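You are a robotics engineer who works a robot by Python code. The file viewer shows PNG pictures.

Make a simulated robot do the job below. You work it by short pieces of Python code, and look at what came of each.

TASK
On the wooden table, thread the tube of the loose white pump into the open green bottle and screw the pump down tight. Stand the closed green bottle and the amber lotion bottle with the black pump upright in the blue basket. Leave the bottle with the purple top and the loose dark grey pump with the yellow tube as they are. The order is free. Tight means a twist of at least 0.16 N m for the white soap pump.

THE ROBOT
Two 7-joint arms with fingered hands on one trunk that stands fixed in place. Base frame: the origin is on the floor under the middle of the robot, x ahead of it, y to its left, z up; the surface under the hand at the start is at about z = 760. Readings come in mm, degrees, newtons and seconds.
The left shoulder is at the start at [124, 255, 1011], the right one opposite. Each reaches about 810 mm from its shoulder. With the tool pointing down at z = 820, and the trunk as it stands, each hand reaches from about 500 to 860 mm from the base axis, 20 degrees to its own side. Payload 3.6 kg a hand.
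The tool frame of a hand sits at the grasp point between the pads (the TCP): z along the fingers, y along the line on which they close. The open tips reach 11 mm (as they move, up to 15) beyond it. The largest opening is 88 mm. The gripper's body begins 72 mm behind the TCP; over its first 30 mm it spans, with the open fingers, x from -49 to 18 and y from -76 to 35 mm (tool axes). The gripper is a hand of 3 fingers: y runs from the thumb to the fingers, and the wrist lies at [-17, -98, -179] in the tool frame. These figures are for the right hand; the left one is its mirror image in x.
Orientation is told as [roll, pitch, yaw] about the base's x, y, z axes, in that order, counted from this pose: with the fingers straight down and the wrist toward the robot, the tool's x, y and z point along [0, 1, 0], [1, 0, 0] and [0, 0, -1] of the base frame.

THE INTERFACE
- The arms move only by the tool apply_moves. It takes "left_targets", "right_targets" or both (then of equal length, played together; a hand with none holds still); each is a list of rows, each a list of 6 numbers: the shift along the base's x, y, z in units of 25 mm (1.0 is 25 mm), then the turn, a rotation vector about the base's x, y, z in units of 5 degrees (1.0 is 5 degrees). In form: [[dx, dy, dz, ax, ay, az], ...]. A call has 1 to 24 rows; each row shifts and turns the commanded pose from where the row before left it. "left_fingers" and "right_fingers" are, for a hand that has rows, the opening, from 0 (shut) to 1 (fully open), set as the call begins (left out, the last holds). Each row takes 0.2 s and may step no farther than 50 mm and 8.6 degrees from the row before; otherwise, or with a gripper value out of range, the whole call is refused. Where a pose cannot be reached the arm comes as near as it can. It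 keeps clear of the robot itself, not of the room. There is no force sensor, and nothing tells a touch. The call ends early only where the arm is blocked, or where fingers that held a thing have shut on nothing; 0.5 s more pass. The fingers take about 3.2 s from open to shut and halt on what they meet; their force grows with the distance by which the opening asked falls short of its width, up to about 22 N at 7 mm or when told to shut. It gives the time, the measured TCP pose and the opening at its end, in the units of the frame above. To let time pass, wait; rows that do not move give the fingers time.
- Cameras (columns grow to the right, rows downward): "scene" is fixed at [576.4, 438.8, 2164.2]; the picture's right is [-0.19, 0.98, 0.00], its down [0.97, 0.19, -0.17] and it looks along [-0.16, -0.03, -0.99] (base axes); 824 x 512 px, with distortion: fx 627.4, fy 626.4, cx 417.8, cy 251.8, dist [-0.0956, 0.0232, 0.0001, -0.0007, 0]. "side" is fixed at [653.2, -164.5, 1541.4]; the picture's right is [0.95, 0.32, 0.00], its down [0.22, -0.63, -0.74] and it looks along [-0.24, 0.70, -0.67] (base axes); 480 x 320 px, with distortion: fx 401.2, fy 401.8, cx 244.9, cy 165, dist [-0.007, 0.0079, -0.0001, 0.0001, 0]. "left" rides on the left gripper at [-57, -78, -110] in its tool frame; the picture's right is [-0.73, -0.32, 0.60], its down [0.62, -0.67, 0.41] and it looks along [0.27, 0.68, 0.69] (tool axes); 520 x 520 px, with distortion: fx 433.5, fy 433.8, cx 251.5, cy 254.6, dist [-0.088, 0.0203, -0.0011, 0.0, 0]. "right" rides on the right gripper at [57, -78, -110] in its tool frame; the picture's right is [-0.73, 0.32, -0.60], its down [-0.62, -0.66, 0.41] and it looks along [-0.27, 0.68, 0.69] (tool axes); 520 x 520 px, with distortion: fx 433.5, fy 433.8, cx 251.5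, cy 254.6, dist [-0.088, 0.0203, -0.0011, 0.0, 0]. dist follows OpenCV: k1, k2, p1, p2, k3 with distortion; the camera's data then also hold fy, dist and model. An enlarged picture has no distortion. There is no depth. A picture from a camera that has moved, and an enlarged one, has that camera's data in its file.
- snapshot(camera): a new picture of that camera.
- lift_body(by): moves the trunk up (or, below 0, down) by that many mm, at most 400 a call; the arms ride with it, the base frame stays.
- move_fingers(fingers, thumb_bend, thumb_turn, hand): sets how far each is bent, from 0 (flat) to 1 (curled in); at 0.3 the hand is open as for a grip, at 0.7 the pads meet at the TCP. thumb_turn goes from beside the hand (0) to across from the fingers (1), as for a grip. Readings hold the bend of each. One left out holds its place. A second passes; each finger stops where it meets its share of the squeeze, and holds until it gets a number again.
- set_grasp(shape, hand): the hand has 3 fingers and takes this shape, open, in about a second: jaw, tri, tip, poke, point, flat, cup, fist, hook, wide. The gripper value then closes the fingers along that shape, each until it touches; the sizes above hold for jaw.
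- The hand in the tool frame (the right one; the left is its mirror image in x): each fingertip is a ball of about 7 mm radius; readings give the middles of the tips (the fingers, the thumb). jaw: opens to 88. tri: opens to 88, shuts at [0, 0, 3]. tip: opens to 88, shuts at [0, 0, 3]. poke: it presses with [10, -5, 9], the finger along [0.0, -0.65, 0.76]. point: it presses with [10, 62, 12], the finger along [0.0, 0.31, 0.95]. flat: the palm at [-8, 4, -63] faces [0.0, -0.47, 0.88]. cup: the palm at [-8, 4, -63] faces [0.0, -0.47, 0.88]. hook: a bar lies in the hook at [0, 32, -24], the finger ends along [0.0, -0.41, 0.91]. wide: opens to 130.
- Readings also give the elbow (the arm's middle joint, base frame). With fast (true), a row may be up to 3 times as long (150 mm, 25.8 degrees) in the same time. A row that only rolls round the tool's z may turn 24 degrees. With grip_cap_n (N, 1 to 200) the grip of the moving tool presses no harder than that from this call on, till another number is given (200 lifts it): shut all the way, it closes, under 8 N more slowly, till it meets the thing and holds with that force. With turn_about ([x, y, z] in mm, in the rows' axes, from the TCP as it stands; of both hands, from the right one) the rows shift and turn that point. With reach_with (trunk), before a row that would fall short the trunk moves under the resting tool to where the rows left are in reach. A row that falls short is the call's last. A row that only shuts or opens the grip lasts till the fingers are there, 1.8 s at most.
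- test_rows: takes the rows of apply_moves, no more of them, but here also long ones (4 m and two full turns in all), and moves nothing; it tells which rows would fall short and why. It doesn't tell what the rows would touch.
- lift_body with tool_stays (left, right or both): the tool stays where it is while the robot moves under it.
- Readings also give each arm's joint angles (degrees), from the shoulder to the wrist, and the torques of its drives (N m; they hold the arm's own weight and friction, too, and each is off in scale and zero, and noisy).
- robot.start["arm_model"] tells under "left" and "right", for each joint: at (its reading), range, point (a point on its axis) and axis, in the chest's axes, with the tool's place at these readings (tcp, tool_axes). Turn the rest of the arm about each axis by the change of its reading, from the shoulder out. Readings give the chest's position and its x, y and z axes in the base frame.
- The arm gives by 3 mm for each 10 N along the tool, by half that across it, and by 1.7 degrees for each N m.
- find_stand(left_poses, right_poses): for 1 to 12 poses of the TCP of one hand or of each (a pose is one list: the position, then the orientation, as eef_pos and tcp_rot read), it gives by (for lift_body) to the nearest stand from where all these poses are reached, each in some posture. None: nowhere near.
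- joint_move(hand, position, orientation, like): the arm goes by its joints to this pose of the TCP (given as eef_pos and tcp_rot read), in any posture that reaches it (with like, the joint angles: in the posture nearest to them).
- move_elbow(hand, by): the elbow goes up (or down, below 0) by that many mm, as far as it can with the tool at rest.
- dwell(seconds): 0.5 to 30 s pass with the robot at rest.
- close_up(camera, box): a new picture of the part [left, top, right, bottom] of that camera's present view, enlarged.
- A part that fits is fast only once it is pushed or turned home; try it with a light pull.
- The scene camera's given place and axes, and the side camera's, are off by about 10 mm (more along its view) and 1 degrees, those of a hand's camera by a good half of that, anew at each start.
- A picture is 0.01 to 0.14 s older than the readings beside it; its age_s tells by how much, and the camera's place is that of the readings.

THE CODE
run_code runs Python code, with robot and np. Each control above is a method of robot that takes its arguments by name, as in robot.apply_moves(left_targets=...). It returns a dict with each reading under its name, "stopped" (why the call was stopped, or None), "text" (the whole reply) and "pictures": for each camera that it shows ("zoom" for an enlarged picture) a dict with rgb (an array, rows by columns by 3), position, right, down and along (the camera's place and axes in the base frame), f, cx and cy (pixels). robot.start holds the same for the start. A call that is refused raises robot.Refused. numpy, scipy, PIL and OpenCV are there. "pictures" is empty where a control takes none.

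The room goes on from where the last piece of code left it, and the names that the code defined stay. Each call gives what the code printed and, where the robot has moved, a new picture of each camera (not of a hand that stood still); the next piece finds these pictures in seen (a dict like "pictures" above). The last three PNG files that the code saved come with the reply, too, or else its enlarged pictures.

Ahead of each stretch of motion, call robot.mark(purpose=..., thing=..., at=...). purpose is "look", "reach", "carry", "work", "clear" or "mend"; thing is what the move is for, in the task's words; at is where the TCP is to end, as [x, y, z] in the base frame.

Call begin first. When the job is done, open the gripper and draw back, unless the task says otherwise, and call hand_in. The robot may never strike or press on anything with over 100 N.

Request:
begin()

```text
The code runs in /workdir/runs/start0.
time_s: 0.0
left_eef_pos: [313.6, 478.0, 1080.6]
left_tcp_rot: [0.1, 0.1, 0.1]
left_width: 87.7
left_shape: jaw
left_bend: [0.3, 0.3, 0.97]
left_fingertips: [[-9.7, 50.9, 2.2], [9.9, 51.4, 2.7], [-0.2, -50.8, 0.2]]
left_joint angles: [-40.2, 80.5, 122.7, 118.3, 105.5, -115.5, 22.5]
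left_joint torques: [0.88, 6.25, 3.13, -0.78, -0.15, 0.56, 0.03]
left_elbow: [94.9, 565.6, 1008.0]
right_eef_pos: [412.9, 30.7, 1074.5]
right_tcp_rot: [-0.1, 0.2, 0.0]
right_width: 87.7
right_shape: jaw
right_bend: [0.3, 0.3, 0.97]
right_fingertips: [[9.9, 50.8, 3.0], [-10.0, 50.6, 2.8], [-0.6, -50.3, 0.8]]
right_joint angles: [133.7, 4.1, -65.6, 106.1, -92.7, 115.2, -80.6]
right_joint torques: [10.29, 0.39, 5.57, -2.66, -0.33, 0.02, -0.05]
right_elbow: [398.0, -252.7, 1166.5]
trunk travel left (down, up): [-157.0, 600.0]
chest position: [108.6, 1.3, 1013.9]
chest axes: [[0.9614, 0.0, -0.2753], [-0.0004, 1.0, -0.0015], [0.2753, 0.0016, 0.9614]]
at 0 s; pictures: scene, right, left, side
```

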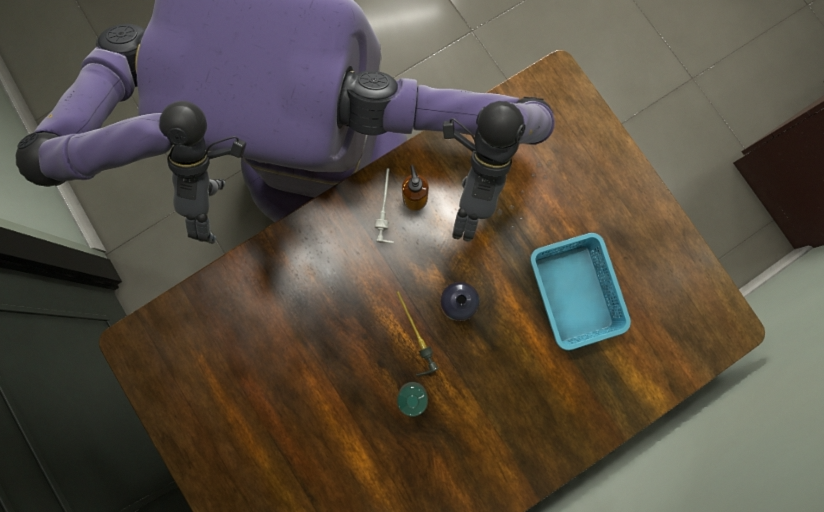

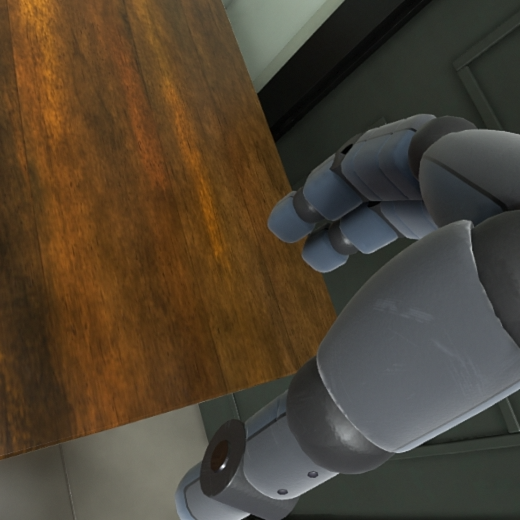

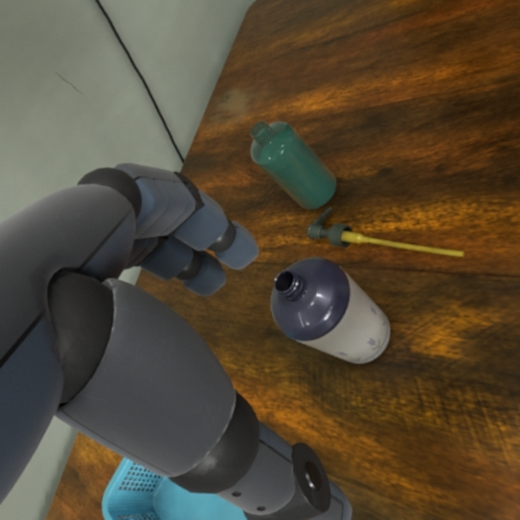

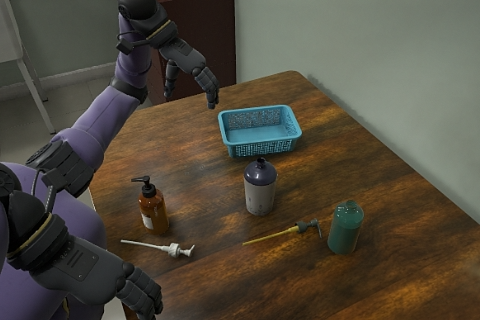

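```python
import numpy as np, cv2, json
from PIL import Image
S=robot.start
print(S.keys())
for k,p in S['pictures'].items():
    print(k,{a:(b if a!='rgb' else b.shape) for a,b in p.items()})
print(json.dumps(S['arm_model'],default=lambda x:np.array(x).tolist()))
z1=robot.close_up(camera='scene',box=[350,150,470,260])
z2=robot.close_up(camera='scene',box=[370,270,500,430])
z3=robot.close_up(camera='side',box=[110,165,210,270])
print({a:(b if a!='rgb' else b.shape) for a,b in z1['pictures']['zoom'].items()})
print(z1['text'])
```

```text
dict_keys(['stopped', 'text', 'time_s', 'left_eef_pos', 'left_tcp_rot', 'left_width', 'left_shape', 'left_bend', 'left_fingertips', 'left_joint angles', 'left_joint torques', 'left_elbow', 'right_eef_pos', 'right_tcp_rot', 'right_width', 'right_shape', 'right_bend', 'right_fingertips', 'right_joint angles', 'right_joint torques', 'right_elbow', 'trunk travel left (down, up)', 'chest position', 'chest axes', 'pictures', 'arm_model'])
scene {'position': array([ 576.4,  438.8, 2164.2]), 'right': array([-0.1937,  0.9811,  0.    ]), 'down': array([ 0.9675,  0.191 , -0.1657]), 'along': array([-0.1626, -0.0321, -0.9862]), 'f': 627.4, 'cx': 417.8, 'cy': 251.8, 'fy': 626.4, 'dist': array([-0.0956,  0.0232,  0.0001, -0.0007,  0.    ]), 'model': 'radial', 'age_s': 0.104, 'rgb': (512, 824, 3)}
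right {'position': array([ 333.8,   87.3, 1185.5]), 'right': array([ 0.3204, -0.7335,  0.5995]), 'down': array([-0.6658, -0.6245, -0.4083]), 'along': array([ 0.6739, -0.2683, -0.6884]), 'f': 433.5, 'cx': 251.5, 'cy': 254.6, 'fy': 433.8, 'dist': array([-0.088 ,  0.0203, -0.0011,  0.    ,  0.    ]), 'model': 'radial', 'age_s': 0.106, 'rgb': (520, 520, 3)}
left {'position': array([ 235.2,  421.8, 1191. ]), 'right': array([-0.3202, -0.7344, -0.5984]), 'down': array([-0.6648,  0.6242, -0.4105]), 'along': array([ 0.675 ,  0.2664, -0.6882]), 'f': 433.5, 'cx': 251.5, 'cy': 254.6, 'fy': 433.8, 'dist': array([-0.088 ,  0.0203, -0.0011,  0.    ,  0.    ]), 'model': 'radial', 'age_s': 0.129, 'rgb': (520, 520, 3)}
side {'position': array([ 653.2, -164.5, 1541.4]), 'right': array([0.9466, 0.3226, 0.    ]), 'down': array([ 0.2155, -0.6324, -0.744 ]), 'along': array([-0.24  ,  0.7043, -0.6681]), 'f': 401.2, 'cx': 244.9, 'cy': 165.0, 'fy': 401.8, 'dist': array([-0.007 ,  0.0079, -0.0001,  0.0001,  0.    ]), 'model': 'radial', 'age_s': 0.113, 'rgb': (320, 480, 3)}
{"left": {"at": [-40.24, 80.53, 122.69, 118.31, 105.51, -115.52, 22.46], "range": [[-66.0, 170.0], [-23.0, 147.0], [-147.0, 147.0], [2.0, 144.0], [-164.0, 164.0], [-115.0, 115.0], [-172.0, 172.0]], "point": [[16.2, 185.1, 0.5], [16.2, 253.1, 0.6], [6.3, 345.4, -11.1], [-13.4, 564.9, -9.6], [-0.1, 560.1, 86.0], [30.5, 492.1, 267.1], [74.5, 492.2, 234.1]], "axis": [[0.0004, -1.0, -0.0014], [0.7656, 0.0012, -0.6433], [0.1062, -0.9865, 0.1245], [0.987, 0.0894, -0.1333], [-0.1564, 0.3471, -0.9247], [-0.2288, -0.9235, -0.308], [-0.7997, -0.0021, 0.6004]], "slides": [false, false, false, false, false, false, false], "tcp": [174.2, 475.9, 122.3], "tool_axes": [[-0.0006, 1.0, 0.0027], [0.9608, -0.0001, 0.2773], [0.2773, 0.0028, -0.9608]]},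 "right": {"at": [133.73, 4.12, -65.59, 106.15, -92.67, 115.2, -80.55], "range": [[-66.0, 170.0], [-23.0, 147.0], [-147.0, 147.0], [2.0, 144.0], [-164.0, 164.0], [-115.0, 115.0], [-172.0, 172.0]], "point": [[16.4, -188.1, -0.1], [16.4, -256.1, -0.2], [83.6, -262.9, 64.6], [233.5, -252.3, 225.7], [212.1, -164.8, 260.7], [127.8, 9.9, 287.8], [171.8, 10.0, 254.7]], "axis": [[0.0004, -1.0, -0.0014], [0.6938, 0.0013, -0.7202], [0.7184, -0.0725, 0.6919], [-0.6529, -0.4134, 0.6346], [-0.4303, 0.892, 0.1384], [-0.5922, -0.1633, -0.7891], [0.7997, 0.0016, -0.6004]], "slides": [false, false, false, false, false, false, false], "tcp": [271.4, 27.0, 143.0], "tool_axes": [[-0.0007, 1.0, 0.0017], [0.9608, 0.0002, 0.2773], [0.2773, 0.0018, -0.9608]]}}
{'position': array([ 576.4,  438.8, 2164.2]), 'right': array([-0.1937,  0.9811,  0.    ]), 'down': array([ 0.9675,  0.191 , -0.1657]), 'along': array([-0.1626, -0.0321, -0.9862]), 'f': 2899.2, 'cx': 447.9, 'cy': 472.9, 'age_s': 0.104, 'rgb': (511, 824, 3)}
4.62 times; it has an f, cx and cy of its own
at 0 s; pictures: 002_zoom.png, 003_zoom.png, 004_zoom.png
```

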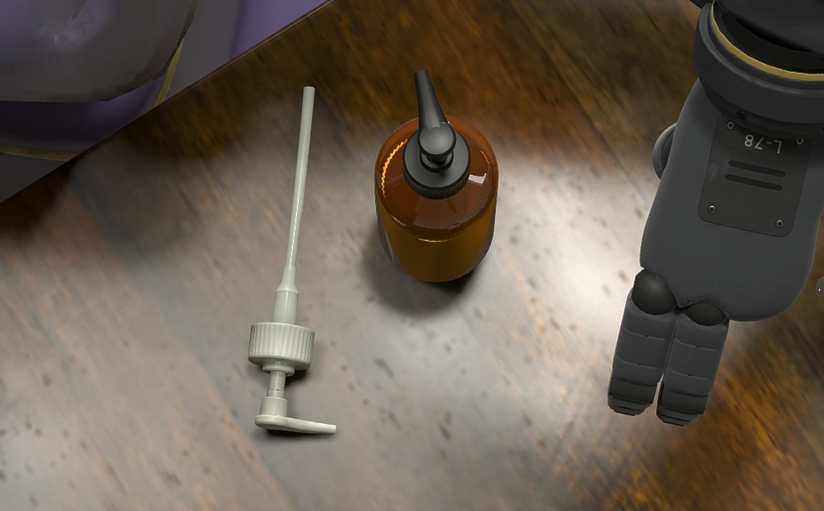

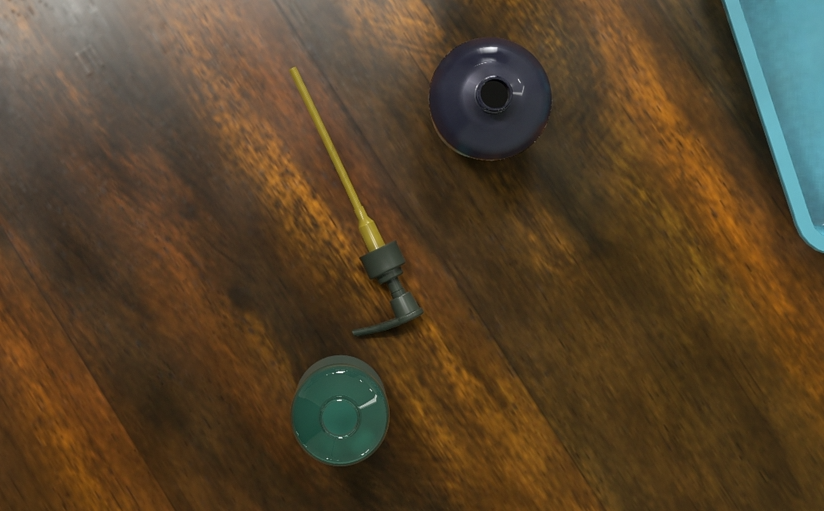

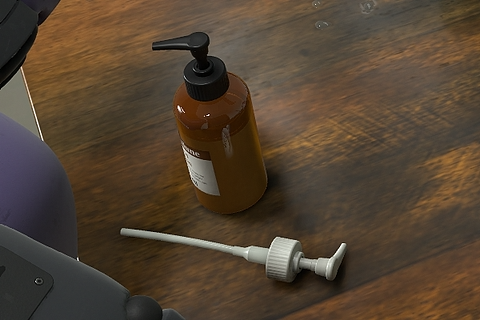

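```python
z4=robot.close_up(camera='side',box=[300,185,390,265])
z5=robot.close_up(camera='left',box=[230,105,350,225])
z6=robot.close_up(camera='side',box=[205,90,315,170])
for z in (z1,z2,z3,z4,z5,z6): print({a:(b if a!='rgb' else b.shape) for a,b in z['pictures']['zoom'].items() if a in('f','cx','cy','rgb')})
```

```text
{'f': 2899.2, 'cx': 447.9, 'cy': 472.9, 'rgb': (511, 824, 3)}
{'f': 1979.8, 'cx': 356.8, 'cy': -57.7, 'rgb': (511, 824, 3)}
{'f': 1222.6, 'cx': 498.9, 'cy': -0.1, 'rgb': (320, 480, 3)}
{'f': 1604.9, 'cx': -160.8, 'cy': -80.0, 'rgb': (320, 480, 3)}
{'f': 1848.0, 'cx': 93.4, 'cy': 645.9, 'rgb': (520, 520, 3)}
{'f': 1606.6, 'cx': 179.4, 'cy': 299.7, 'rgb': (320, 480, 3)}
at 0 s; pictures: 005_zoom.png, 006_zoom.png, 007_zoom.png
```

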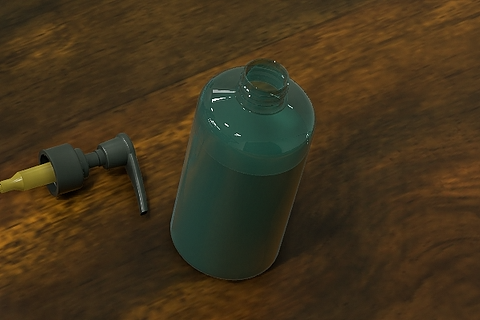

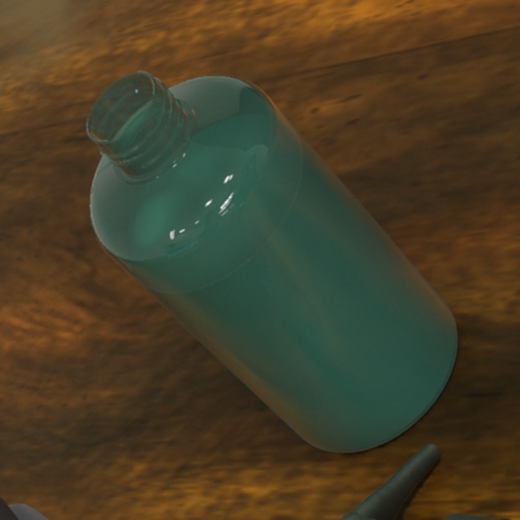

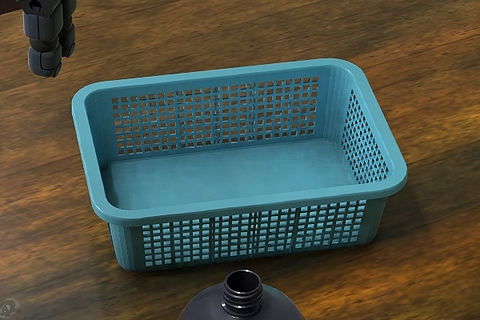

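```python
from scipy.spatial.transform import Rotation as Rot
from scipy.optimize import least_squares
np.set_printoptions(precision=2,suppress=True,linewidth=160)
def K(p): return np.array([[p['f'],0,p['cx']],[0,p.get('fy',p['f']),p['cy']],[0,0,1.]])
def D(p): return np.array(p.get('dist',np.zeros(5)),float)
def Rc(p): return np.array([p['right'],p['down'],p['along']],float)
def ray(p,uv):
    n=cv2.undistortPoints(np.array([[uv]],float),K(p),D(p))[0,0]
    d=Rc(p).T@np.array([n[0],n[1],1.]); return np.array(p['position'],float),d/np.linalg.norm(d)
def proj(p,X):
    X=np.atleast_2d(np.array(X,float)); Xc=(X-p['position'])@Rc(p).T
    return cv2.projectPoints(Xc,np.zeros(3),np.zeros(3),K(p),D(p))[0][:,0]
def onz(p,uv,z):
    o,d=ray(p,uv); return o+d*(z-o[2])/d[2]
def tri(*obs):
    A=np.zeros((3,3));b=np.zeros(3);rs=[ray(p,uv) for p,uv in obs]
    for o,d in rs:
        M=np.eye(3)-np.outer(d,d);A+=M;b+=M@o
    X=np.linalg.solve(A,b)
    return X,[round(float(np.linalg.norm(np.cross(X-o,d))),1) for o,d in rs]
Z=lambda z:z['pictures']['zoom']
P0=S['pictures']
print('green mouth',tri((Z(z2),(340,417)),(Z(z4),(266,75)),(Z(z5),(122,106))))
print('green mouth',tri((Z(z2),(340,417)),(Z(z4),(266,75))))
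print('purple mouth',tri((Z(z2),(494,94)),(Z(z6),(243,281)),(P0['left'],(284,281))))
print('yellow tip',tri((Z(z2),(294,69)),(P0['side'],(243,243.5)),(P0['left'],(463,254))))
print('grey nozzle',tri((Z(z2),(353,333)),(Z(z4),(144,213)),(Z(z5),(434,449))))
print('white tip',tri((Z(z1),(309,88)),(Z(z3),(121,231))))
print('white nozzle',tri((Z(z1),(335,429)),(Z(z3),(345,244))))
print('amber nozzle',tri((Z(z1),(421,72)),(Z(z3),(153,46))))
print('amber top',tri((Z(z1),(437,138)),(Z(z3),(199,38))))
za=robot.close_up(camera='scene',box=[430,180,520,250])
zb=robot.close_up(camera='scene',box=[160,170,250,250])
zc=robot.close_up(camera='side',box=[150,50,240,115])
```

```text
green mouth (array([670.83, 453.75, 905.59]), [11.1, 11.7, 6.5])
green mouth (array([671.46, 445.54, 921.35]), [9.0, 9.0])
purple mouth (array([454.35, 507.57, 924.64]), [7.5, 8.6, 4.4])
yellow tip (array([453.47, 375.55, 778.08]), [11.4, 10.4, 4.6])
grey nozzle (array([622.87, 452.73, 770.93]), [11.4, 11.3, 6.6])
white tip (array([179.27, 292.13, 777.02]), [8.6, 8.6])
white nozzle (array([346.43, 338.31, 775.  ]), [9.9, 9.9])
amber nozzle (array([204.55, 354.77, 926.7 ]), [6.9, 6.9])
amber top (array([235.05, 368.  , 932.3 ]), [7.5, 7.5])
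at 0 s; pictures: 008_zoom.png, 009_zoom.png, 010_zoom.png
```

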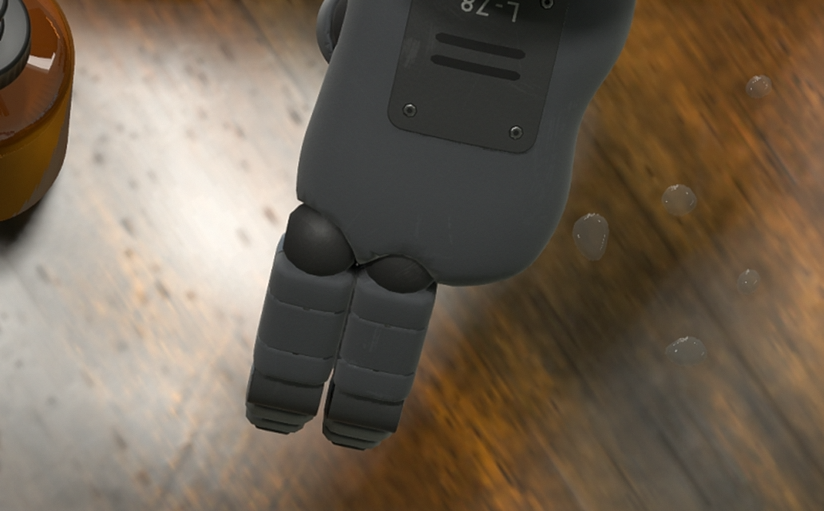

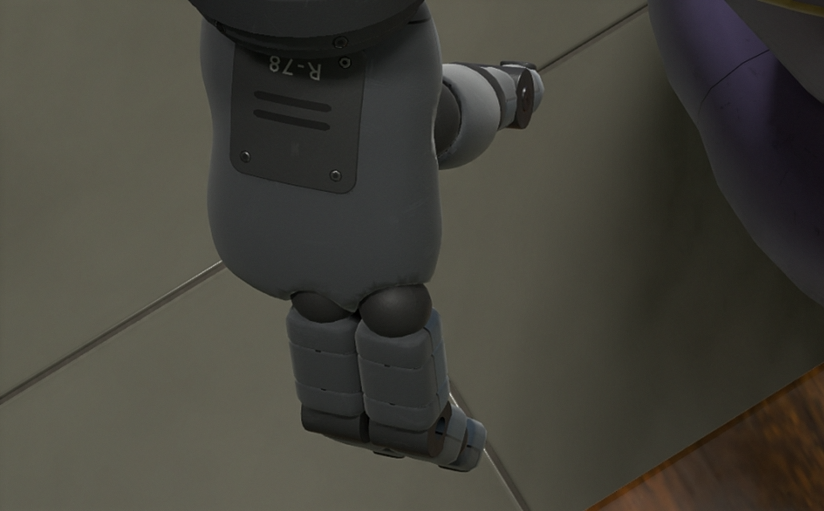

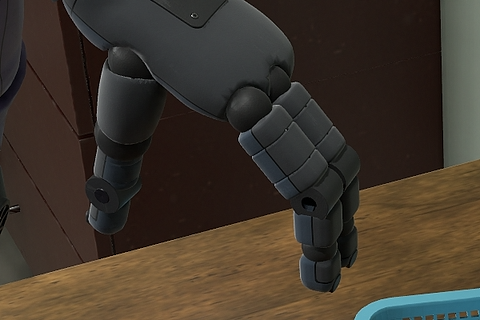

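```python
def zoom(cam,box): 
    p=robot.close_up(camera=cam,box=[int(round(b)) for b in box])['pictures']['zoom']; p['cam']=cam; return p
for k in P0: P0[k]['cam']=k
for z,c in zip((z1,z2,z3,z4,z5,z6,za,zb,zc),'scene scene side side left side scene scene side'.split()): Z(z)['cam']=c
tiles={'scene':[zoom('scene',[x,y,x+274,y+170]) for x in (100,320,530) for y in (50,195,340)],
 'side':[zoom('side',[x,y,x+160,y+107]) for x in (80,200,320) for y in (65,140,213)],
 'left':[zoom('left',[x,y,x+260,y+260]) for x,y in ((130,0),(260,0),(260,130),(260,260))],
 'right':[zoom('right',[x,y,x+260,y+260]) for x,y in ((0,0),(0,200),(80,120))]}
X0,X1,Y0,Y1=50,1150,-350,1250
def ortho(p,z=760,res=1.0):
    xs=np.arange(X0,X1,res);ys=np.arange(Y0,Y1,res)
    G=np.stack(list(np.meshgrid(xs,ys,indexing='ij'))+[np.full((len(xs),len(ys)),z)],-1)
    C=(G-p['position'])@Rc(p).T
    u=(p['f']*C[...,0]/C[...,2]+p['cx']).astype('f4');v=(p.get('fy',p['f'])*C[...,1]/C[...,2]+p['cy']).astype('f4')
    h,w=p['rgb'].shape[:2]
    m=(u>1)&(u<w-2)&(v>1)&(v<h-2)&(C[...,2]>0)
    return cv2.remap(p['rgb'],u,v,cv2.INTER_LINEAR),m
O={}
for c,ts in tiles.items():
    im=None
    for t in ts:
        a,m=ortho(t)
        if im is None: im=np.zeros_like(a);M=np.zeros_like(m)
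        im[m]=a[m];M|=m
    O[c]=(im,M)
big=np.vstack([np.hstack([O['scene'][0],O['side'][0]]),np.hstack([O['left'][0],O['right'][0]])])
Image.fromarray(big).resize((1600,1100)).save('o.png')
```

```text
at 0 s; pictures: o.png
```

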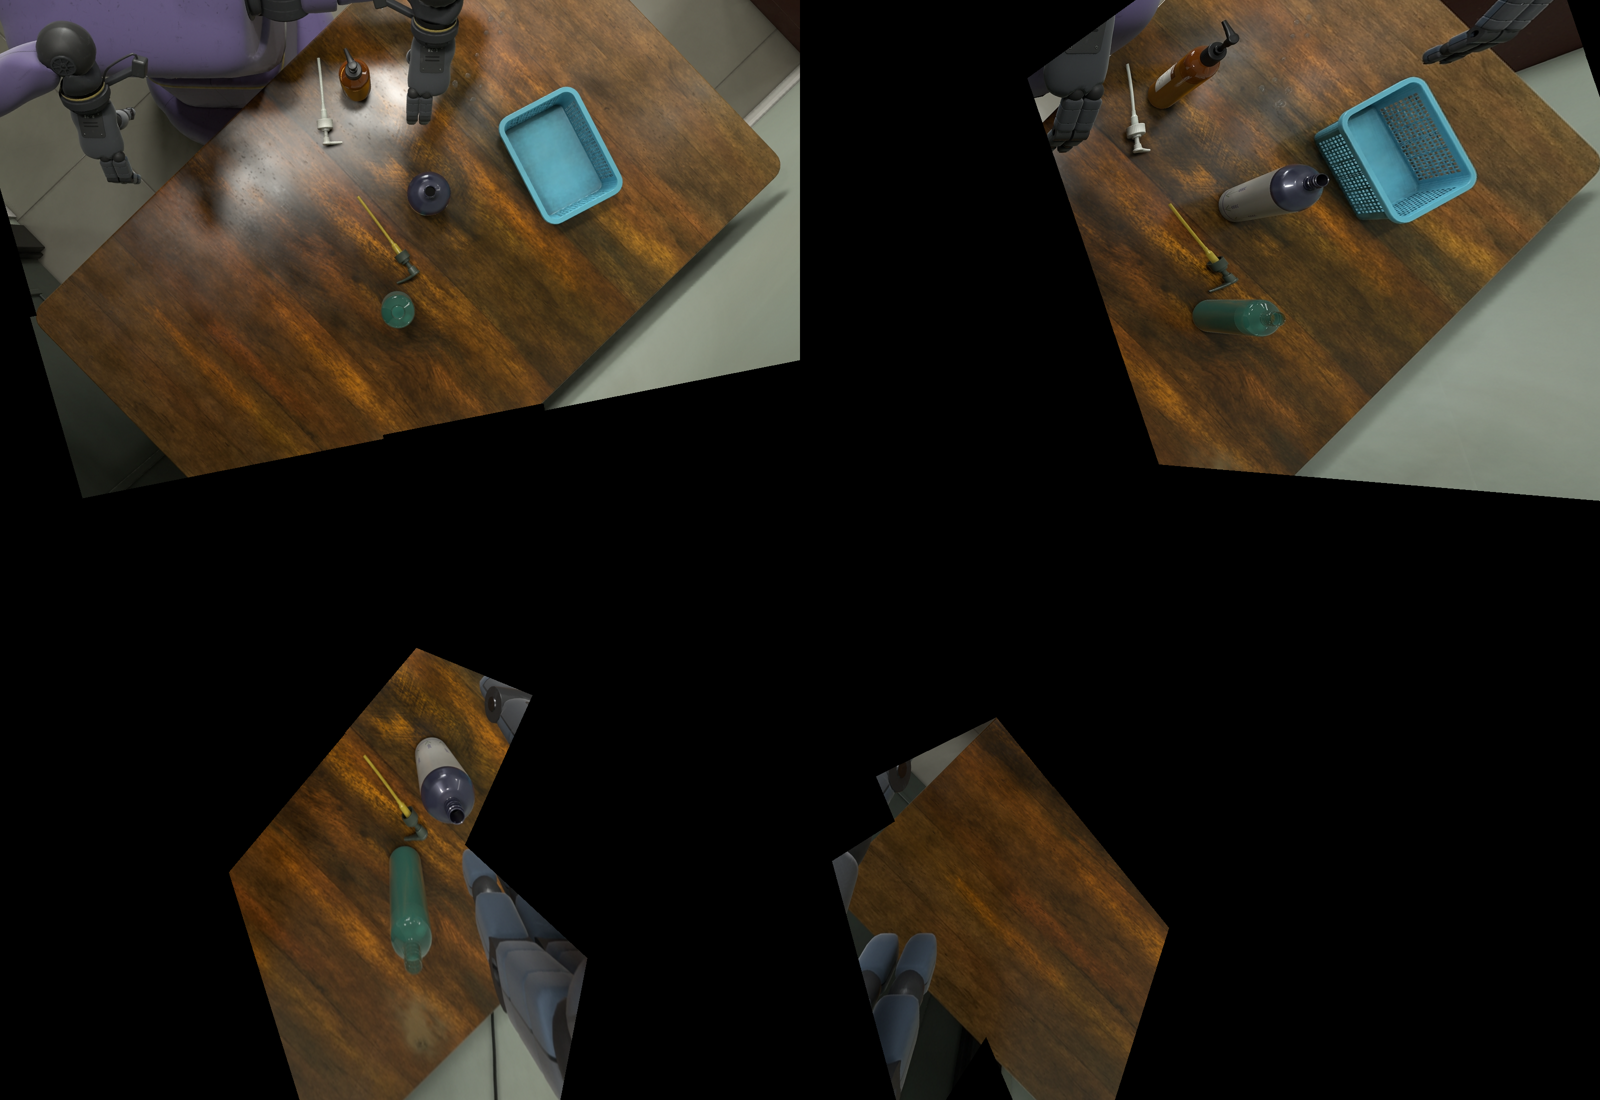

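```python
def hp(im):
    g=np.log(cv2.cvtColor(im,cv2.COLOR_RGB2GRAY).astype('f4')+8)
    return cv2.GaussianBlur(g,(0,0),1.2)-cv2.GaussianBlur(g,(0,0),6)
def match(A,B,h=24,s=45,step=35,thr=0.6):
    a,ma=hp(A[0]),A[1];b,mb=hp(B[0]),B[1];out=[]
    for i in range(h+s,a.shape[0]-h-s,step):
        for j in range(h+s,a.shape[1]-h-s,step):
            if not ma[i-h-6:i+h+7,j-h-6:j+h+7].all() or not mb[i,j]: continue
            col=A[0][i-h:i+h+1,j-h:j+h+1].astype(int)
            if ((col[...,0]-col[...,2])>8).mean()<0.97: continue
            r=cv2.matchTemplate(b[i-h-s:i+h+s+1,j-h-s:j+h+s+1],a[i-h:i+h+1,j-h:j+h+1],cv2.TM_CCOEFF_NORMED)
            k,l=np.unravel_index(r.argmax(),r.shape)
            if r[k,l]<thr or k in(0,2*s) or l in (0,2*s): continue
            dk=.5*(r[k-1,l]-r[k+1,l])/(r[k-1,l]-2*r[k,l]+r[k+1,l]);dl=.5*(r[k,l-1]-r[k,l+1])/(r[k,l-1]-2*r[k,l]+r[k,l+1])
            out.append([X0+i,Y0+j,X0+i+k-s+dk,Y0+j+l-s+dl,r[k,l]])
    return np.array(out)
MT={}
for a,b in (('side','scene'),('left','scene'),('right','scene'),('left','side')):
    m=match(O[a],O[b])
    H,inl=cv2.findHomography(m[:,:2],m[:,2:4],cv2.RANSAC,1.0)
    MT[a,b]=m[inl[:,0]>0];print(a,b,len(m),inl.sum(),(m[:,2:4]-m[:,:2])[inl[:,0]>0].mean(0))
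R0=np.array([[0,1,0],[1,0,0],[0,0,-1.]]).T
def Rtool(rpy): return Rot.from_euler('xyz',rpy,degrees=True).as_matrix()@R0
def rpy(R): return Rot.from_matrix(R@R0.T).as_euler('xyz',degrees=True)
def tips(r,h): return np.array(r[h+'_eef_pos'])+np.array(r[h+'_fingertips'])@Rtool(r[h+'_tcp_rot']).T
print(proj(Z(zc),tips(S,'left')),proj(Z(zb),tips(S,'right')),proj(Z(za),tips(S,'left')),proj(P0['left'],tips(S,'left')),proj(P0['right'],tips(S,'right')),sep='\n')
```

```text
side scene 269 252 [-11.19 -24.56]
left scene 98 90 [ -9.15 -16.73]
right scene 116 114 [-37.71  -6.76]
left side 63 56 [9.72 4.91]
[[320.27 283.3 ]
 [338.98 259.86]
 [110.15 224.92]]
[[454.55 508.08]
 [386.03 493.8 ]
 [503.6  157.51]]
[[284.15 444.05]
 [363.15 461.65]
 [397.95  50.17]]
[[231.5  228.62]
 [198.44 258.14]
 [313.85 492.47]]
[[269.48 228.66]
 [303.55 258.78]
 [192.09 489.17]]
at 0 s; pictures: none, as the robot has not moved
```

```python
zl=zoom('left',[160,190,280,310]);zr=zoom('right',[250,170,370,290]);zs=zoom('side',[90,250,190,320])
print(proj(zl,tips(S,'left')),proj(zr,tips(S,'right')),proj(zs,tips(S,'right')))
```

```text
[[ 310.31  167.8 ]
 [ 167.41  295.11]
 [ 673.56 1336.31]] [[  83.66  255.15]
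 [ 230.22  384.5 ]
 [-256.07 1402.85]] [[307.77 263.44]
 [271.2  328.46]
 [-29.81 184.23]]
at 0 s; pictures: 036_zoom.png, 037_zoom.png, 038_zoom.png
```

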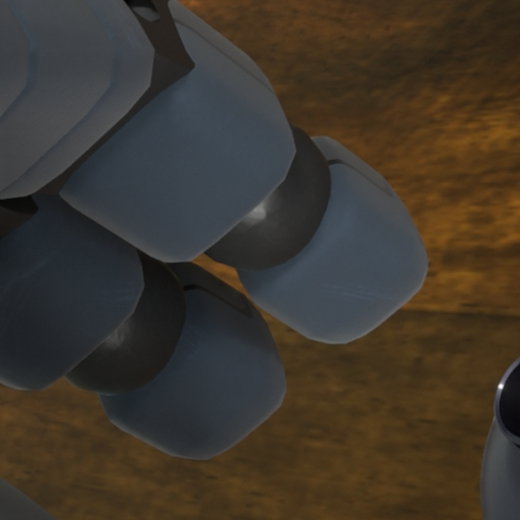

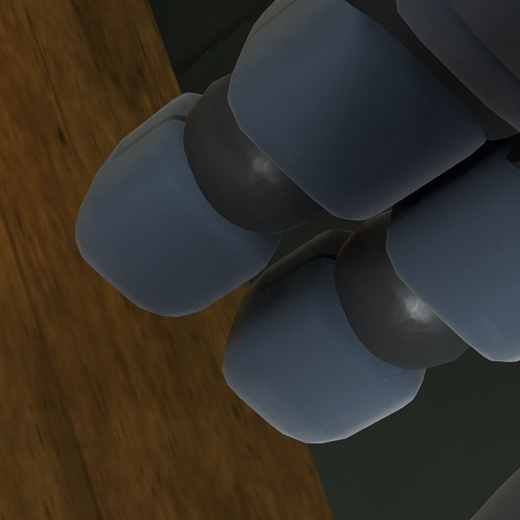

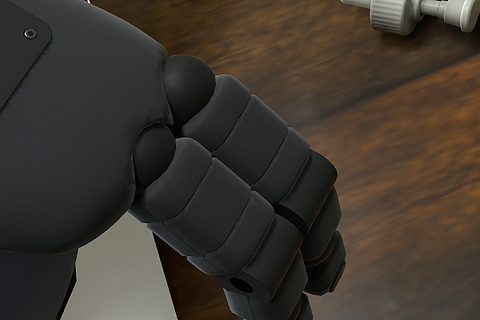

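```python
CAMS=['scene','side','left','right']
CAL={c:np.zeros(6) for c in CAMS}
def cor(p,cal=None):
    c=(cal or CAL)[p['cam']];R=Rc(p);U,_,Vt=np.linalg.svd(R);R=U@Vt
    q=dict(p);q['position']=np.array(p['position'])+R.T@c[:3]
    R2=Rot.from_rotvec(np.radians(c[3:])).as_matrix()@R
    q['right'],q['down'],q['along']=R2;return q
def camdirs(p,X):
    C=(X-p['position'])@Rc(p).T;return C/C[:,2:]
def plane_hit(q,n,z):
    d=n@Rc(q);return q['position']+d*((z-q['position'][2])/d[:,2])[:,None]
PAIRS=[]
for (a,b),m in MT.items():
    Xa=np.c_[m[:,:2],np.full(len(m),760)];Xb=np.c_[m[:,2:4],np.full(len(m),760)]
    PAIRS.append((P0[a],camdirs(P0[a],Xa),P0[b],camdirs(P0[b],Xb)))
tl,tr=tips(S,'left'),tips(S,'right')
KNOWN=[(Z(zc),(320,275),tl[0],2),(Z(zc),(338,252),tl[1],2),(Z(zc),(108,217),tl[2],2),(zs,(322,272),tr[0],2.5),
 (Z(zb),(461,446),tr[0],2.5),(Z(zb),(515,92),tr[2],2.5),(Z(za),(280,405),tl[0],2.5),(Z(za),(358,422),tl[1],2.5),
 (zl,(345,262),tl[0],1.5),(zl,(203,380),tl[1],1.5),(zr,(160,238),tr[0],1.5),(zr,(305,364),tr[1],1.5)]
def ba(verbose=True):
    global CAL,TZ
    def res(x,split=False):
        cal={c:x[6*i:6*i+6] for i,c in enumerate(CAMS)};z=x[24];r1=[];r2=[];r3=[]
        for pa,na,pb,nb in PAIRS:
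            r1.append(((plane_hit(cor(pa,cal),na,z)-plane_hit(cor(pb,cal),nb,z))[:,:2]).ravel())
        for p,uv,X,s in KNOWN:
            o,d=ray(cor(p,cal),uv);r2.append(np.cross(X-o,d)/s)
        for c in CAMS:
            k=1 if c in('scene','side') else .55
            r3.append(cal[c]/(k*np.array([8,8,14,.8,.8,.8])))
        r3.append([(z-760)/8])
        if split: return r1,r2
        return np.concatenate([r/0.5*min(1,np.sqrt(40/len(r))) for r in r1]+r2+r3)
    s=least_squares(res,np.r_[np.concatenate([CAL[c] for c in CAMS]),760.],loss='soft_l1',f_scale=2)
    CAL={c:s.x[6*i:6*i+6] for i,c in enumerate(CAMS)};TZ=s.x[24]
    sd=np.sqrt(np.diag(np.linalg.inv(s.jac.T@s.jac)))
    if verbose:
        for i,c in enumerate(CAMS): print(c,CAL[c],sd[6*i:6*i+6])
        r1,r2=res(s.x,True);print('TZ',TZ,sd[24],[round(float(r.std()),2) for r in r1],[round(float(np.linalg.norm(r)*k[3]),1) for r,k in zip(r2,KNOWN)])
ba()
def T(*obs): return tri(*[(cor(p),uv) for p,uv in obs])
def report():
    print('green mouth',T((Z(z2),(340,417)),(Z(z4),(266,75)),(Z(z5),(122,106))))
    print('purple mouth',T((Z(z2),(494,94)),(Z(z6),(243,281)),(P0['left'],(284,281))))
    print('yellow tip',T((Z(z2),(294,69)),(P0['side'],(243,243.5)),(P0['left'],(463,254))))
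    print('grey nozzle',T((Z(z2),(353,333)),(Z(z4),(144,213)),(Z(z5),(434,449))))
    print('white tip',T((Z(z1),(309,88)),(Z(z3),(121,231))))
    print('white nozzle',T((Z(z1),(335,429)),(Z(z3),(345,244))))
    print('amber nozzle',T((Z(z1),(421,72)),(Z(z3),(153,46))))
    print('amber top',T((Z(z1),(437,138)),(Z(z3),(199,38))))
report()
w1=zoom('scene',[320,163,457,248]);w2=zoom('side',[118,220,198,273])
```

```text
scene [-3.75 -5.66 -5.39  0.89 -0.24  0.94] [3.04 3.06 3.35 0.13 0.13 0.15]
side [-2.33 -3.77  4.93  0.5  -0.06 -0.38] [1.75 1.01 2.25 0.04 0.12 0.1 ]
left [-3.91 -8.97 -6.56  0.09 -0.18  0.22] [0.83 0.9  1.   0.1  0.07 0.1 ]
right [-4.74  0.8   4.98  0.37  0.52  0.06] [1.03 0.92 1.2  0.14 0.11 0.11]
TZ 763.7163116157067 1.6466485686350385 [0.25, 0.2, 0.25, 0.23] [0.4, 0.9, 0.3, 1.9, 1.3, 2.1, 0.8, 0.4, 0.3, 0.5, 0.8, 0.2]
green mouth (array([678.45, 454.4 , 905.61]), [0.8, 0.7, 0.2])
purple mouth (array([461.5 , 507.93, 922.5 ]), [0.4, 0.2, 0.3])
yellow tip (array([461.01, 374.15, 776.03]), [0.5, 1.3, 1.7])
grey nozzle (array([631.38, 453.66, 767.49]), [0.1, 0.2, 0.3])
white tip (array([188.87, 291.32, 777.49]), [0.3, 0.3])
white nozzle (array([352.83, 340.34, 767.98]), [0.4, 0.4])
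amber nozzle (array([212.55, 353.7 , 925.89]), [0.2, 0.2])
amber top (array([242.29, 367.42, 930.39]), [0.8, 0.8])
at 0 s; pictures: 039_zoom.png, 040_zoom.png
```

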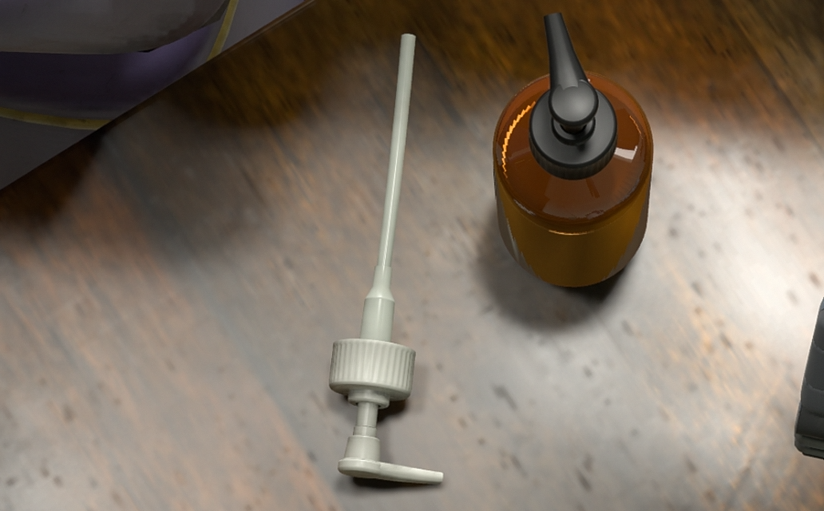

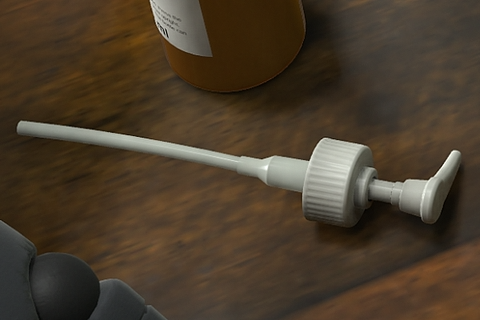

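```python
for n,a,b in [('tip',(408,35),(19,128)),('socket',(383,267),(241,165)),('housing',(379,298),(268,171)),('collar',(372,368),(337,183)),('headbase',(363,440),(404,196)),('headtop',(359,468),(435,201)),('nozzle',(442,478),(456,153))]:
    print(n,T((w1,a),(w2,b)))
def sz(p,px,X): 
    q=cor(p);return px*((np.array(X)-q['position'])@q['along'])/p['f']
print('collar d',sz(w1,83,[305,300,780]),sz(w2,84,[305,300,780]),'housing',sz(w1,30,[305,300,780]),'tube',sz(w1,14,[305,300,780]),'len',sz(w1,47,[305,300,780]))
print('amber d',sz(w1,159,[242,367,870]),'collar',sz(w1,85,[242,367,900]))
print('green d',sz(Z(z2),98,[678,454,870]),'neck',sz(Z(z2),38,[678,454,905]),sz(Z(z4),46,[678,454,905]),sz(Z(z5),85,[678,454,905]))
print('purple d',sz(Z(z2),122,[461,508,880]))
bk=zoom('scene',[515,225,645,360]);g1=zoom('side',[306,194,386,260]);g2=zoom('left',[232,104,319,191])
```

```text
tip (array([188.68, 291.21, 776.52]), [0.0, 0.0])
socket (array([280.04, 301.79, 778.18]), [0.2, 0.2])
housing (array([291.62, 302.73, 778.06]), [0.2, 0.2])
collar (array([318.81, 306.11, 777.85]), [0.1, 0.1])
headbase (array([346.15, 308.68, 778.08]), [0.3, 0.3])
headtop (array([357.72, 309.83, 778.62]), [0.4, 0.4])
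nozzle (array([352.5 , 340.21, 767.15]), [0.2, 0.2])
collar d 31.369134295088823 32.02866621289618 housing 11.338241311477889 tube 5.291179278689682 len 17.763244721315356
amber d 56.64653643417373 collar 29.61065670392577
green d 62.840711386709636 neck 23.70266582585101 24.388909920274944 23.485402458122778
purple d 79.5219501627918
at 0 s; pictures: 041_zoom.png, 042_zoom.png, 043_zoom.png
```

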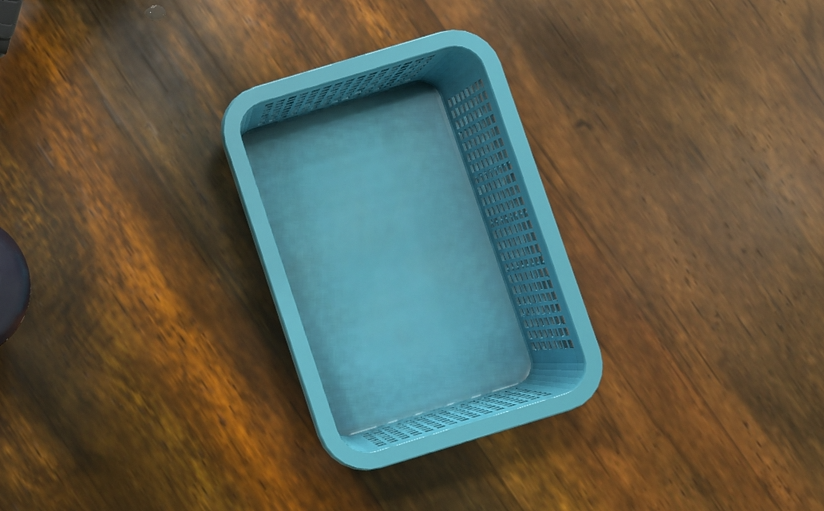

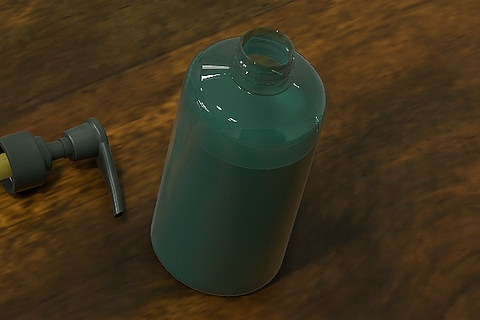

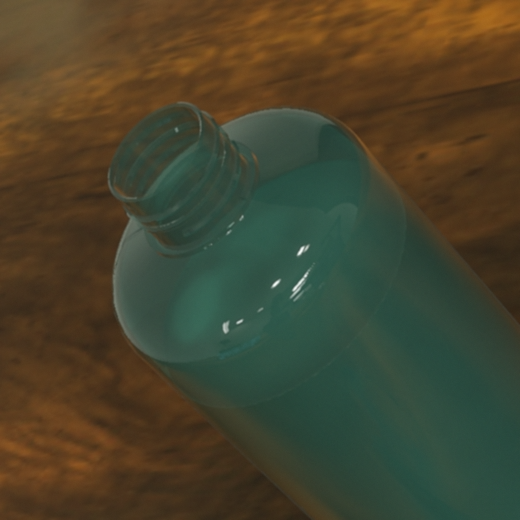

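```python
TZ0=762.8
# basket rim height: match outer rim outlines of both cameras
sc=[(224,127),(243,91),(350,58),(455,30),(495,55),(550,210),(602,365),(580,405),(470,440),(365,470),(322,445),(270,282)]
sd=[(72,100),(100,82),(210,69),(330,58),(358,68),(385,125),(407,175),(385,194),(260,208),(125,223),(94,208),(82,150)]
for z in (825,830,835,840,845):
    A=np.array([onz(cor(bk),u,z)[:2] for u in sc]);B=np.array([onz(cor(Z(z6)),u,z)[:2] for u in sd])
    print(z,cv2.minAreaRect(A.astype('f4')),cv2.minAreaRect(B.astype('f4')))
print('floor',[onz(cor(bk),u,766) for u in ((436,82),(533,378),(345,436),(245,135))])
print('floor corner',T((bk,(436,86)),(Z(z6),(110,164))),T((bk,(528,378)),(Z(z6),(335,142))))
AM=S['arm_model']
def chest(r): return np.array(r['chest position']),np.array(r['chest axes']).T
def fk(h,q,r=None,full=False):
    m=AM[h];cp,cR=chest(r or LAST);R=np.eye(3);t=np.zeros(3);pts=[];axs=[]
    for i in range(7):
        p=np.array(m['point'][i]);a=np.array(m['axis'][i]);a=a/np.linalg.norm(a)
        pts.append(cp+cR@(R@p+t));axs.append(cR@R@a)
        Ri=cv2.Rodrigues(a*np.radians(q[i]-m['at'][i]))[0];t=R@(p-Ri@p)+t;R=R@Ri
    P=cp+cR@(R@np.array(m['tcp'])+t);RR=cR@R@np.array(m['tool_axes']).T
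    return (P,RR,np.array(pts),np.array(axs)) if full else (P,RR)
LAST=S
for h in('left','right'):
    f=fk(h,S[h+'_joint angles'],full=True);print(f[0],rpy(f[1]),f[2])
h1=zoom('side',[100,0,240,115]);h2=zoom('scene',[140,90,270,250]);h3=zoom('side',[0,170,180,320])
```

```text
825 ((379.68695068359375, 762.8588256835938), (229.42376708984375, 168.9932403564453), 28.191577911376953) ((378.15283203125, 767.7110595703125), (227.47091674804688, 175.440673828125), 28.166616439819336)
830 ((380.403564453125, 761.6375122070312), (228.5712127685547, 168.365234375), 28.19156265258789) ((380.0445251464844, 761.236083984375), (225.88223266601562, 174.21534729003906), 28.166593551635742)
835 ((381.1202087402344, 760.4161376953125), (227.7185821533203, 167.73719787597656), 28.191572189331055) ((381.93603515625, 754.7611083984375), (224.29354858398438, 172.9900665283203), 28.166616439819336)
840 ((381.83685302734375, 759.19482421875), (226.86599731445312, 167.10916137695312), 28.191556930541992) ((383.8276672363281, 748.2861328125), (222.70486450195312, 171.7647705078125), 28.16661262512207)
845 ((382.5535583496094, 757.9735717773438), (226.01336669921875, 166.481201171875), 28.19156837463379) ((385.7192687988281, 741.81103515625), (221.11618041992188, 170.53948974609375), 28.16661262512207)
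floor [array([268.91, 775.38, 766.  ]), array([433.75, 862.56, 766.  ]), array([491.17, 758.32, 766.  ]), array([325.49, 667.2 , 766.  ])]
floor corner (array([272.99, 776.03, 766.53]), [1.6, 1.6]) (array([434.98, 859.62, 766.32]), [0.6, 0.6])
[ 309.47  477.51 1082.97] [ 0.02 -0.19  0.08] [[ 124.24  186.4  1009.64]
 [ 124.24  254.4  1009.64]
 [ 111.43  346.67 1000.94]
 [  92.71  566.17 1007.4 ]
 [ 131.74  561.58 1095.69]
 [ 210.93  493.98 1261.58]
 [ 244.2   494.03 1217.78]]
[ 409.09   28.64 1076.53] [ 0.   -0.1   0.04] [[ 124.41 -186.8  1009.57]
 [ 124.41 -254.8  1009.58]
 [ 206.89 -261.46 1053.34]
 [ 395.41 -250.53 1166.84]
 [ 384.51 -162.97 1206.26]
 [ 310.98   11.8  1255.34]
 [ 344.15   11.84 1211.39]]
at 0 s; pictures: 044_zoom.png, 045_zoom.png, 046_zoom.png
```

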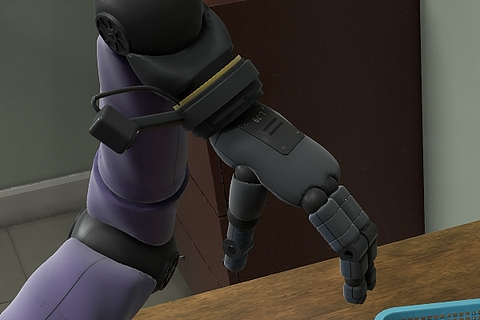

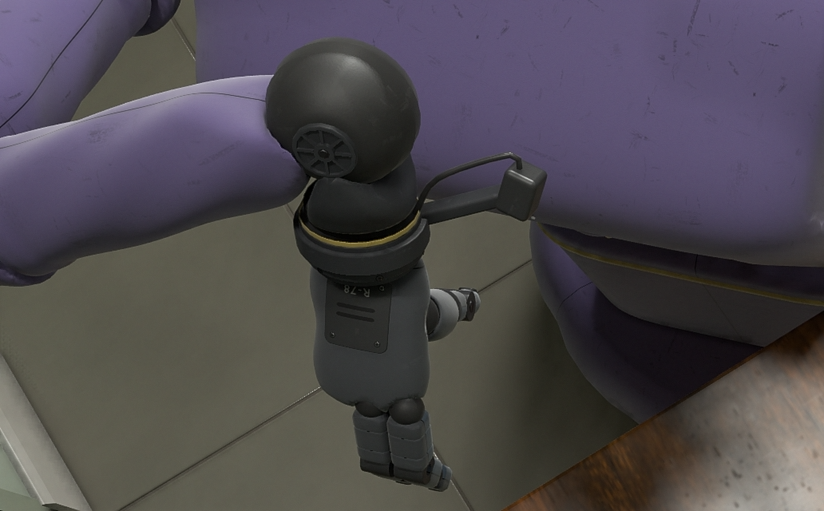

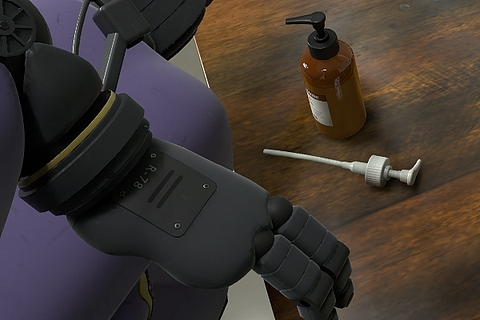

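```python
def toolview(p,r,h,x=0,ys=(-130,90),zs=(-200,30),k=4):
    q=cor(p);R=Rtool(r[h+'_tcp_rot']);P=np.array(r[h+'_eef_pos'])
    yy,zz=np.meshgrid(np.arange(ys[0],ys[1],1/k),np.arange(zs[0],zs[1],1/k))
    G=np.stack([np.full_like(yy,x),yy,zz],-1)@R.T+P
    C=(G-q['position'])@Rc(q).T
    im=cv2.remap(p['rgb'],(p['f']*C[...,0]/C[...,2]+p['cx']).astype('f4'),(p['f']*C[...,1]/C[...,2]+p['cy']).astype('f4'),cv2.INTER_CUBIC)
    im=(255*(im/255.)**0.6).astype('u1')
    for y in range(ys[0]//20*20+20,ys[1],20):
        cv2.line(im,((y-ys[0])*k,0),((y-ys[0])*k,2000),(255,255,0),1);cv2.putText(im,str(y),((y-ys[0])*k+2,12),0,.4,(255,255,255))
    for z in range(zs[0]//20*20+20,zs[1],20):
        cv2.line(im,(0,(z-zs[0])*k),(2000,(z-zs[0])*k),(255,255,0),1);cv2.putText(im,str(z),(2,(z-zs[0])*k-2),0,.4,(255,255,255))
    return im
Image.fromarray(toolview(h1,S,'left',-8)).save('tv.png')
a1=zoom('side',[110,170,190,223]);
Image.fromarray(a1['rgb']).resize((960,640)).save('a1.png')
```

```text
at 0 s; pictures: tv.png, a1.png
```

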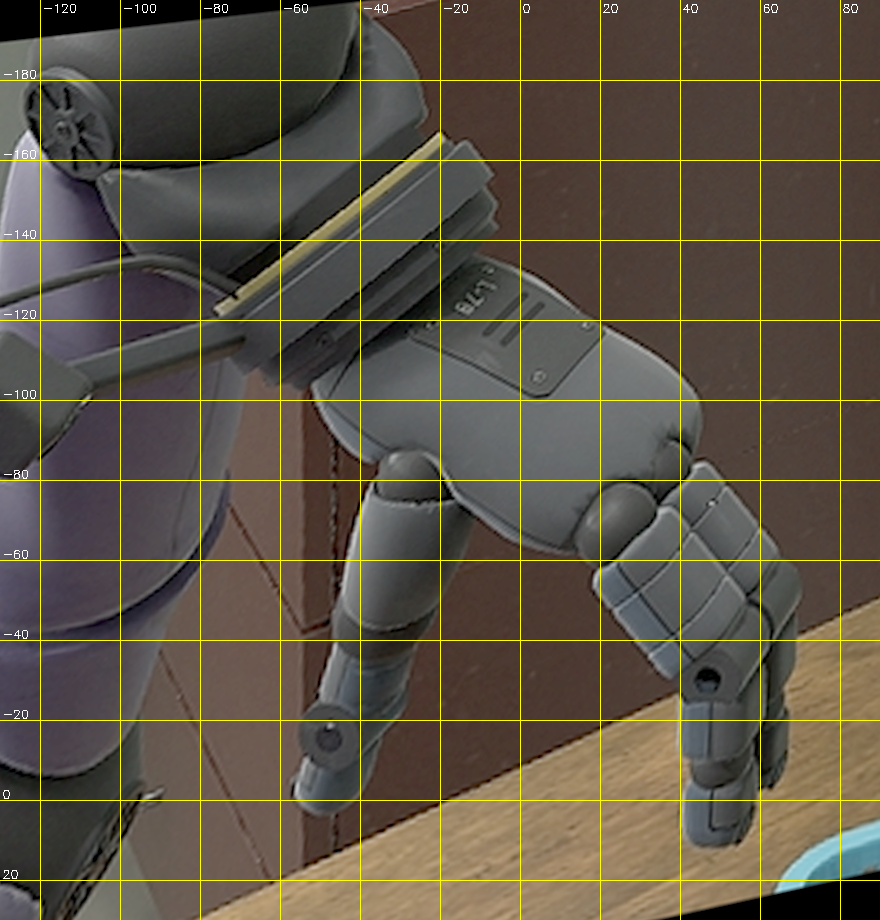

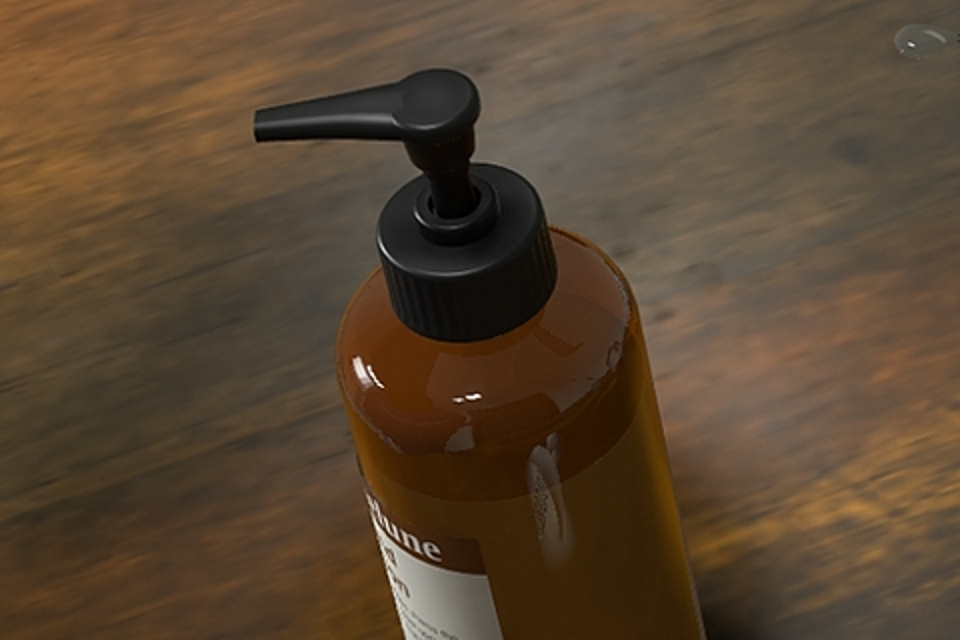

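```python
print('amber collar top',T((w1,(573,125)),(a1,(230,109))), 'head',T((w1,(574,101)),(a1,(219,50))))
qa=cor(a1)
for z in (875,880,885,890,895,900): 
    d=qa['position'][:2]-[242.4,367.4];d/=np.linalg.norm(d);print(z,2*proj(qa,[[242.4+14.7*d[0],367.4+14.7*d[1],z]]))
def pose(r,h): return np.array(r[h+'_eef_pos'],float),Rtool(r[h+'_tcp_rot'])
def PS(p,e): return np.array(p,float),Rtool(e)
def row(a,b): return list(np.r_[(b[0]-a[0])/25,np.degrees(Rot.from_matrix(b[1]@a[1].T).as_rotvec())/5])
def rows_of(a,ps):
    out=[]
    for b in ps: out.append([float(v) for v in row(a,b)]);a=b
    return out
CMD={h:pose(S,h) for h in('left','right')}
def test(h,ps):
    r=robot.test_rows(**{h+'_targets':rows_of(CMD[h],ps)});return r
r=test('left',[PS([243,368,990],[0,0,-45]),PS([243,368,895],[0,0,-45]),PS([250,400,990],[0,0,-40]),PS([337,738,990],[0,0,0]),PS([337,738,899],[0,0,0]),PS([337,738,990],[0,0,0]),PS([600,470,1020],[0,-50,0]),PS([678,454,850],[0,-60,0]),PS([600,300,880],[0,-60,-50]),PS([420,170,850],[0,-60,-90])])
print(r)
r=test('right',[PS([319,306,900],[0,0,96]),PS([319,306,782],[0,0,96]),PS([319,306,900],[0,0,96]),PS([420,170,1060],[0,90,180]) ]);print(r['text'])
print(robot.find_stand(right_poses=[[678,454,910,0,0,50]]))
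```

```text
amber collar top (array([241.66, 366.93, 897.93]), [0.1, 0.1]) head (array([241.91, 367.37, 928.51]), [0.7, 0.7])
875 [[497.22 355.29]]
880 [[492.91 337.14]]
885 [[488.57 318.85]]
890 [[484.2  300.42]]
895 [[479.79 281.85]]
900 [[475.35 263.14]]
{'stopped': None, 'text': 'left hand would fall short: row 2, 3, 9, 10 (row 2: joint 4 at its end (1 is at the shoulder); short by 64.0 mm and 0.0 degrees; another posture of the arm reaches the last pose; with reach_with the robot looks for a place from which the rows are in reach)\nleft fingertips at the last pose, as now bent (base frame): [[408.0, 142.0, 895.0], [428.0, 142.0, 895.0], [419.0, 195.0, 808.0]]', 'left hand would fall short': 'row 2, 3, 9, 10 (row 2: joint 4 at its end (1 is at the shoulder); short by 64.0 mm and 0.0 degrees; another posture of the arm reaches the last pose; with reach_with the robot looks for a place from which the rows are in reach)', 'left fingertips at the last pose, as now bent (base frame)': [[408.0, 142.0, 895.0], [428.0, 142.0, 895.0], [419.0, 195.0, 808.0]], 'pictures': {}}
right hand would fall short: row 1, 2, 3, 4 (row 1: joint 2 at its end (1 is at the shoulder); short by 28.0 mm and 8.0 degrees; no clear posture reaches the last pose from here; it does with the tool turned by [0.0, 11.0, 11.0] degrees about the base axes; with reach_with the robot looks for a place from which the rows are in reach)
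right fingertips at the last pose, as now bent (base frame): [[421.0, 158.0, 1011.0], [421.0, 178.0, 1011.0], [420.0, 168.0, 1113.0]]
{'stopped': None, 'text': 'by: None', 'by': None, 'pictures': {}}
at 0 s; pictures: scene, side
```

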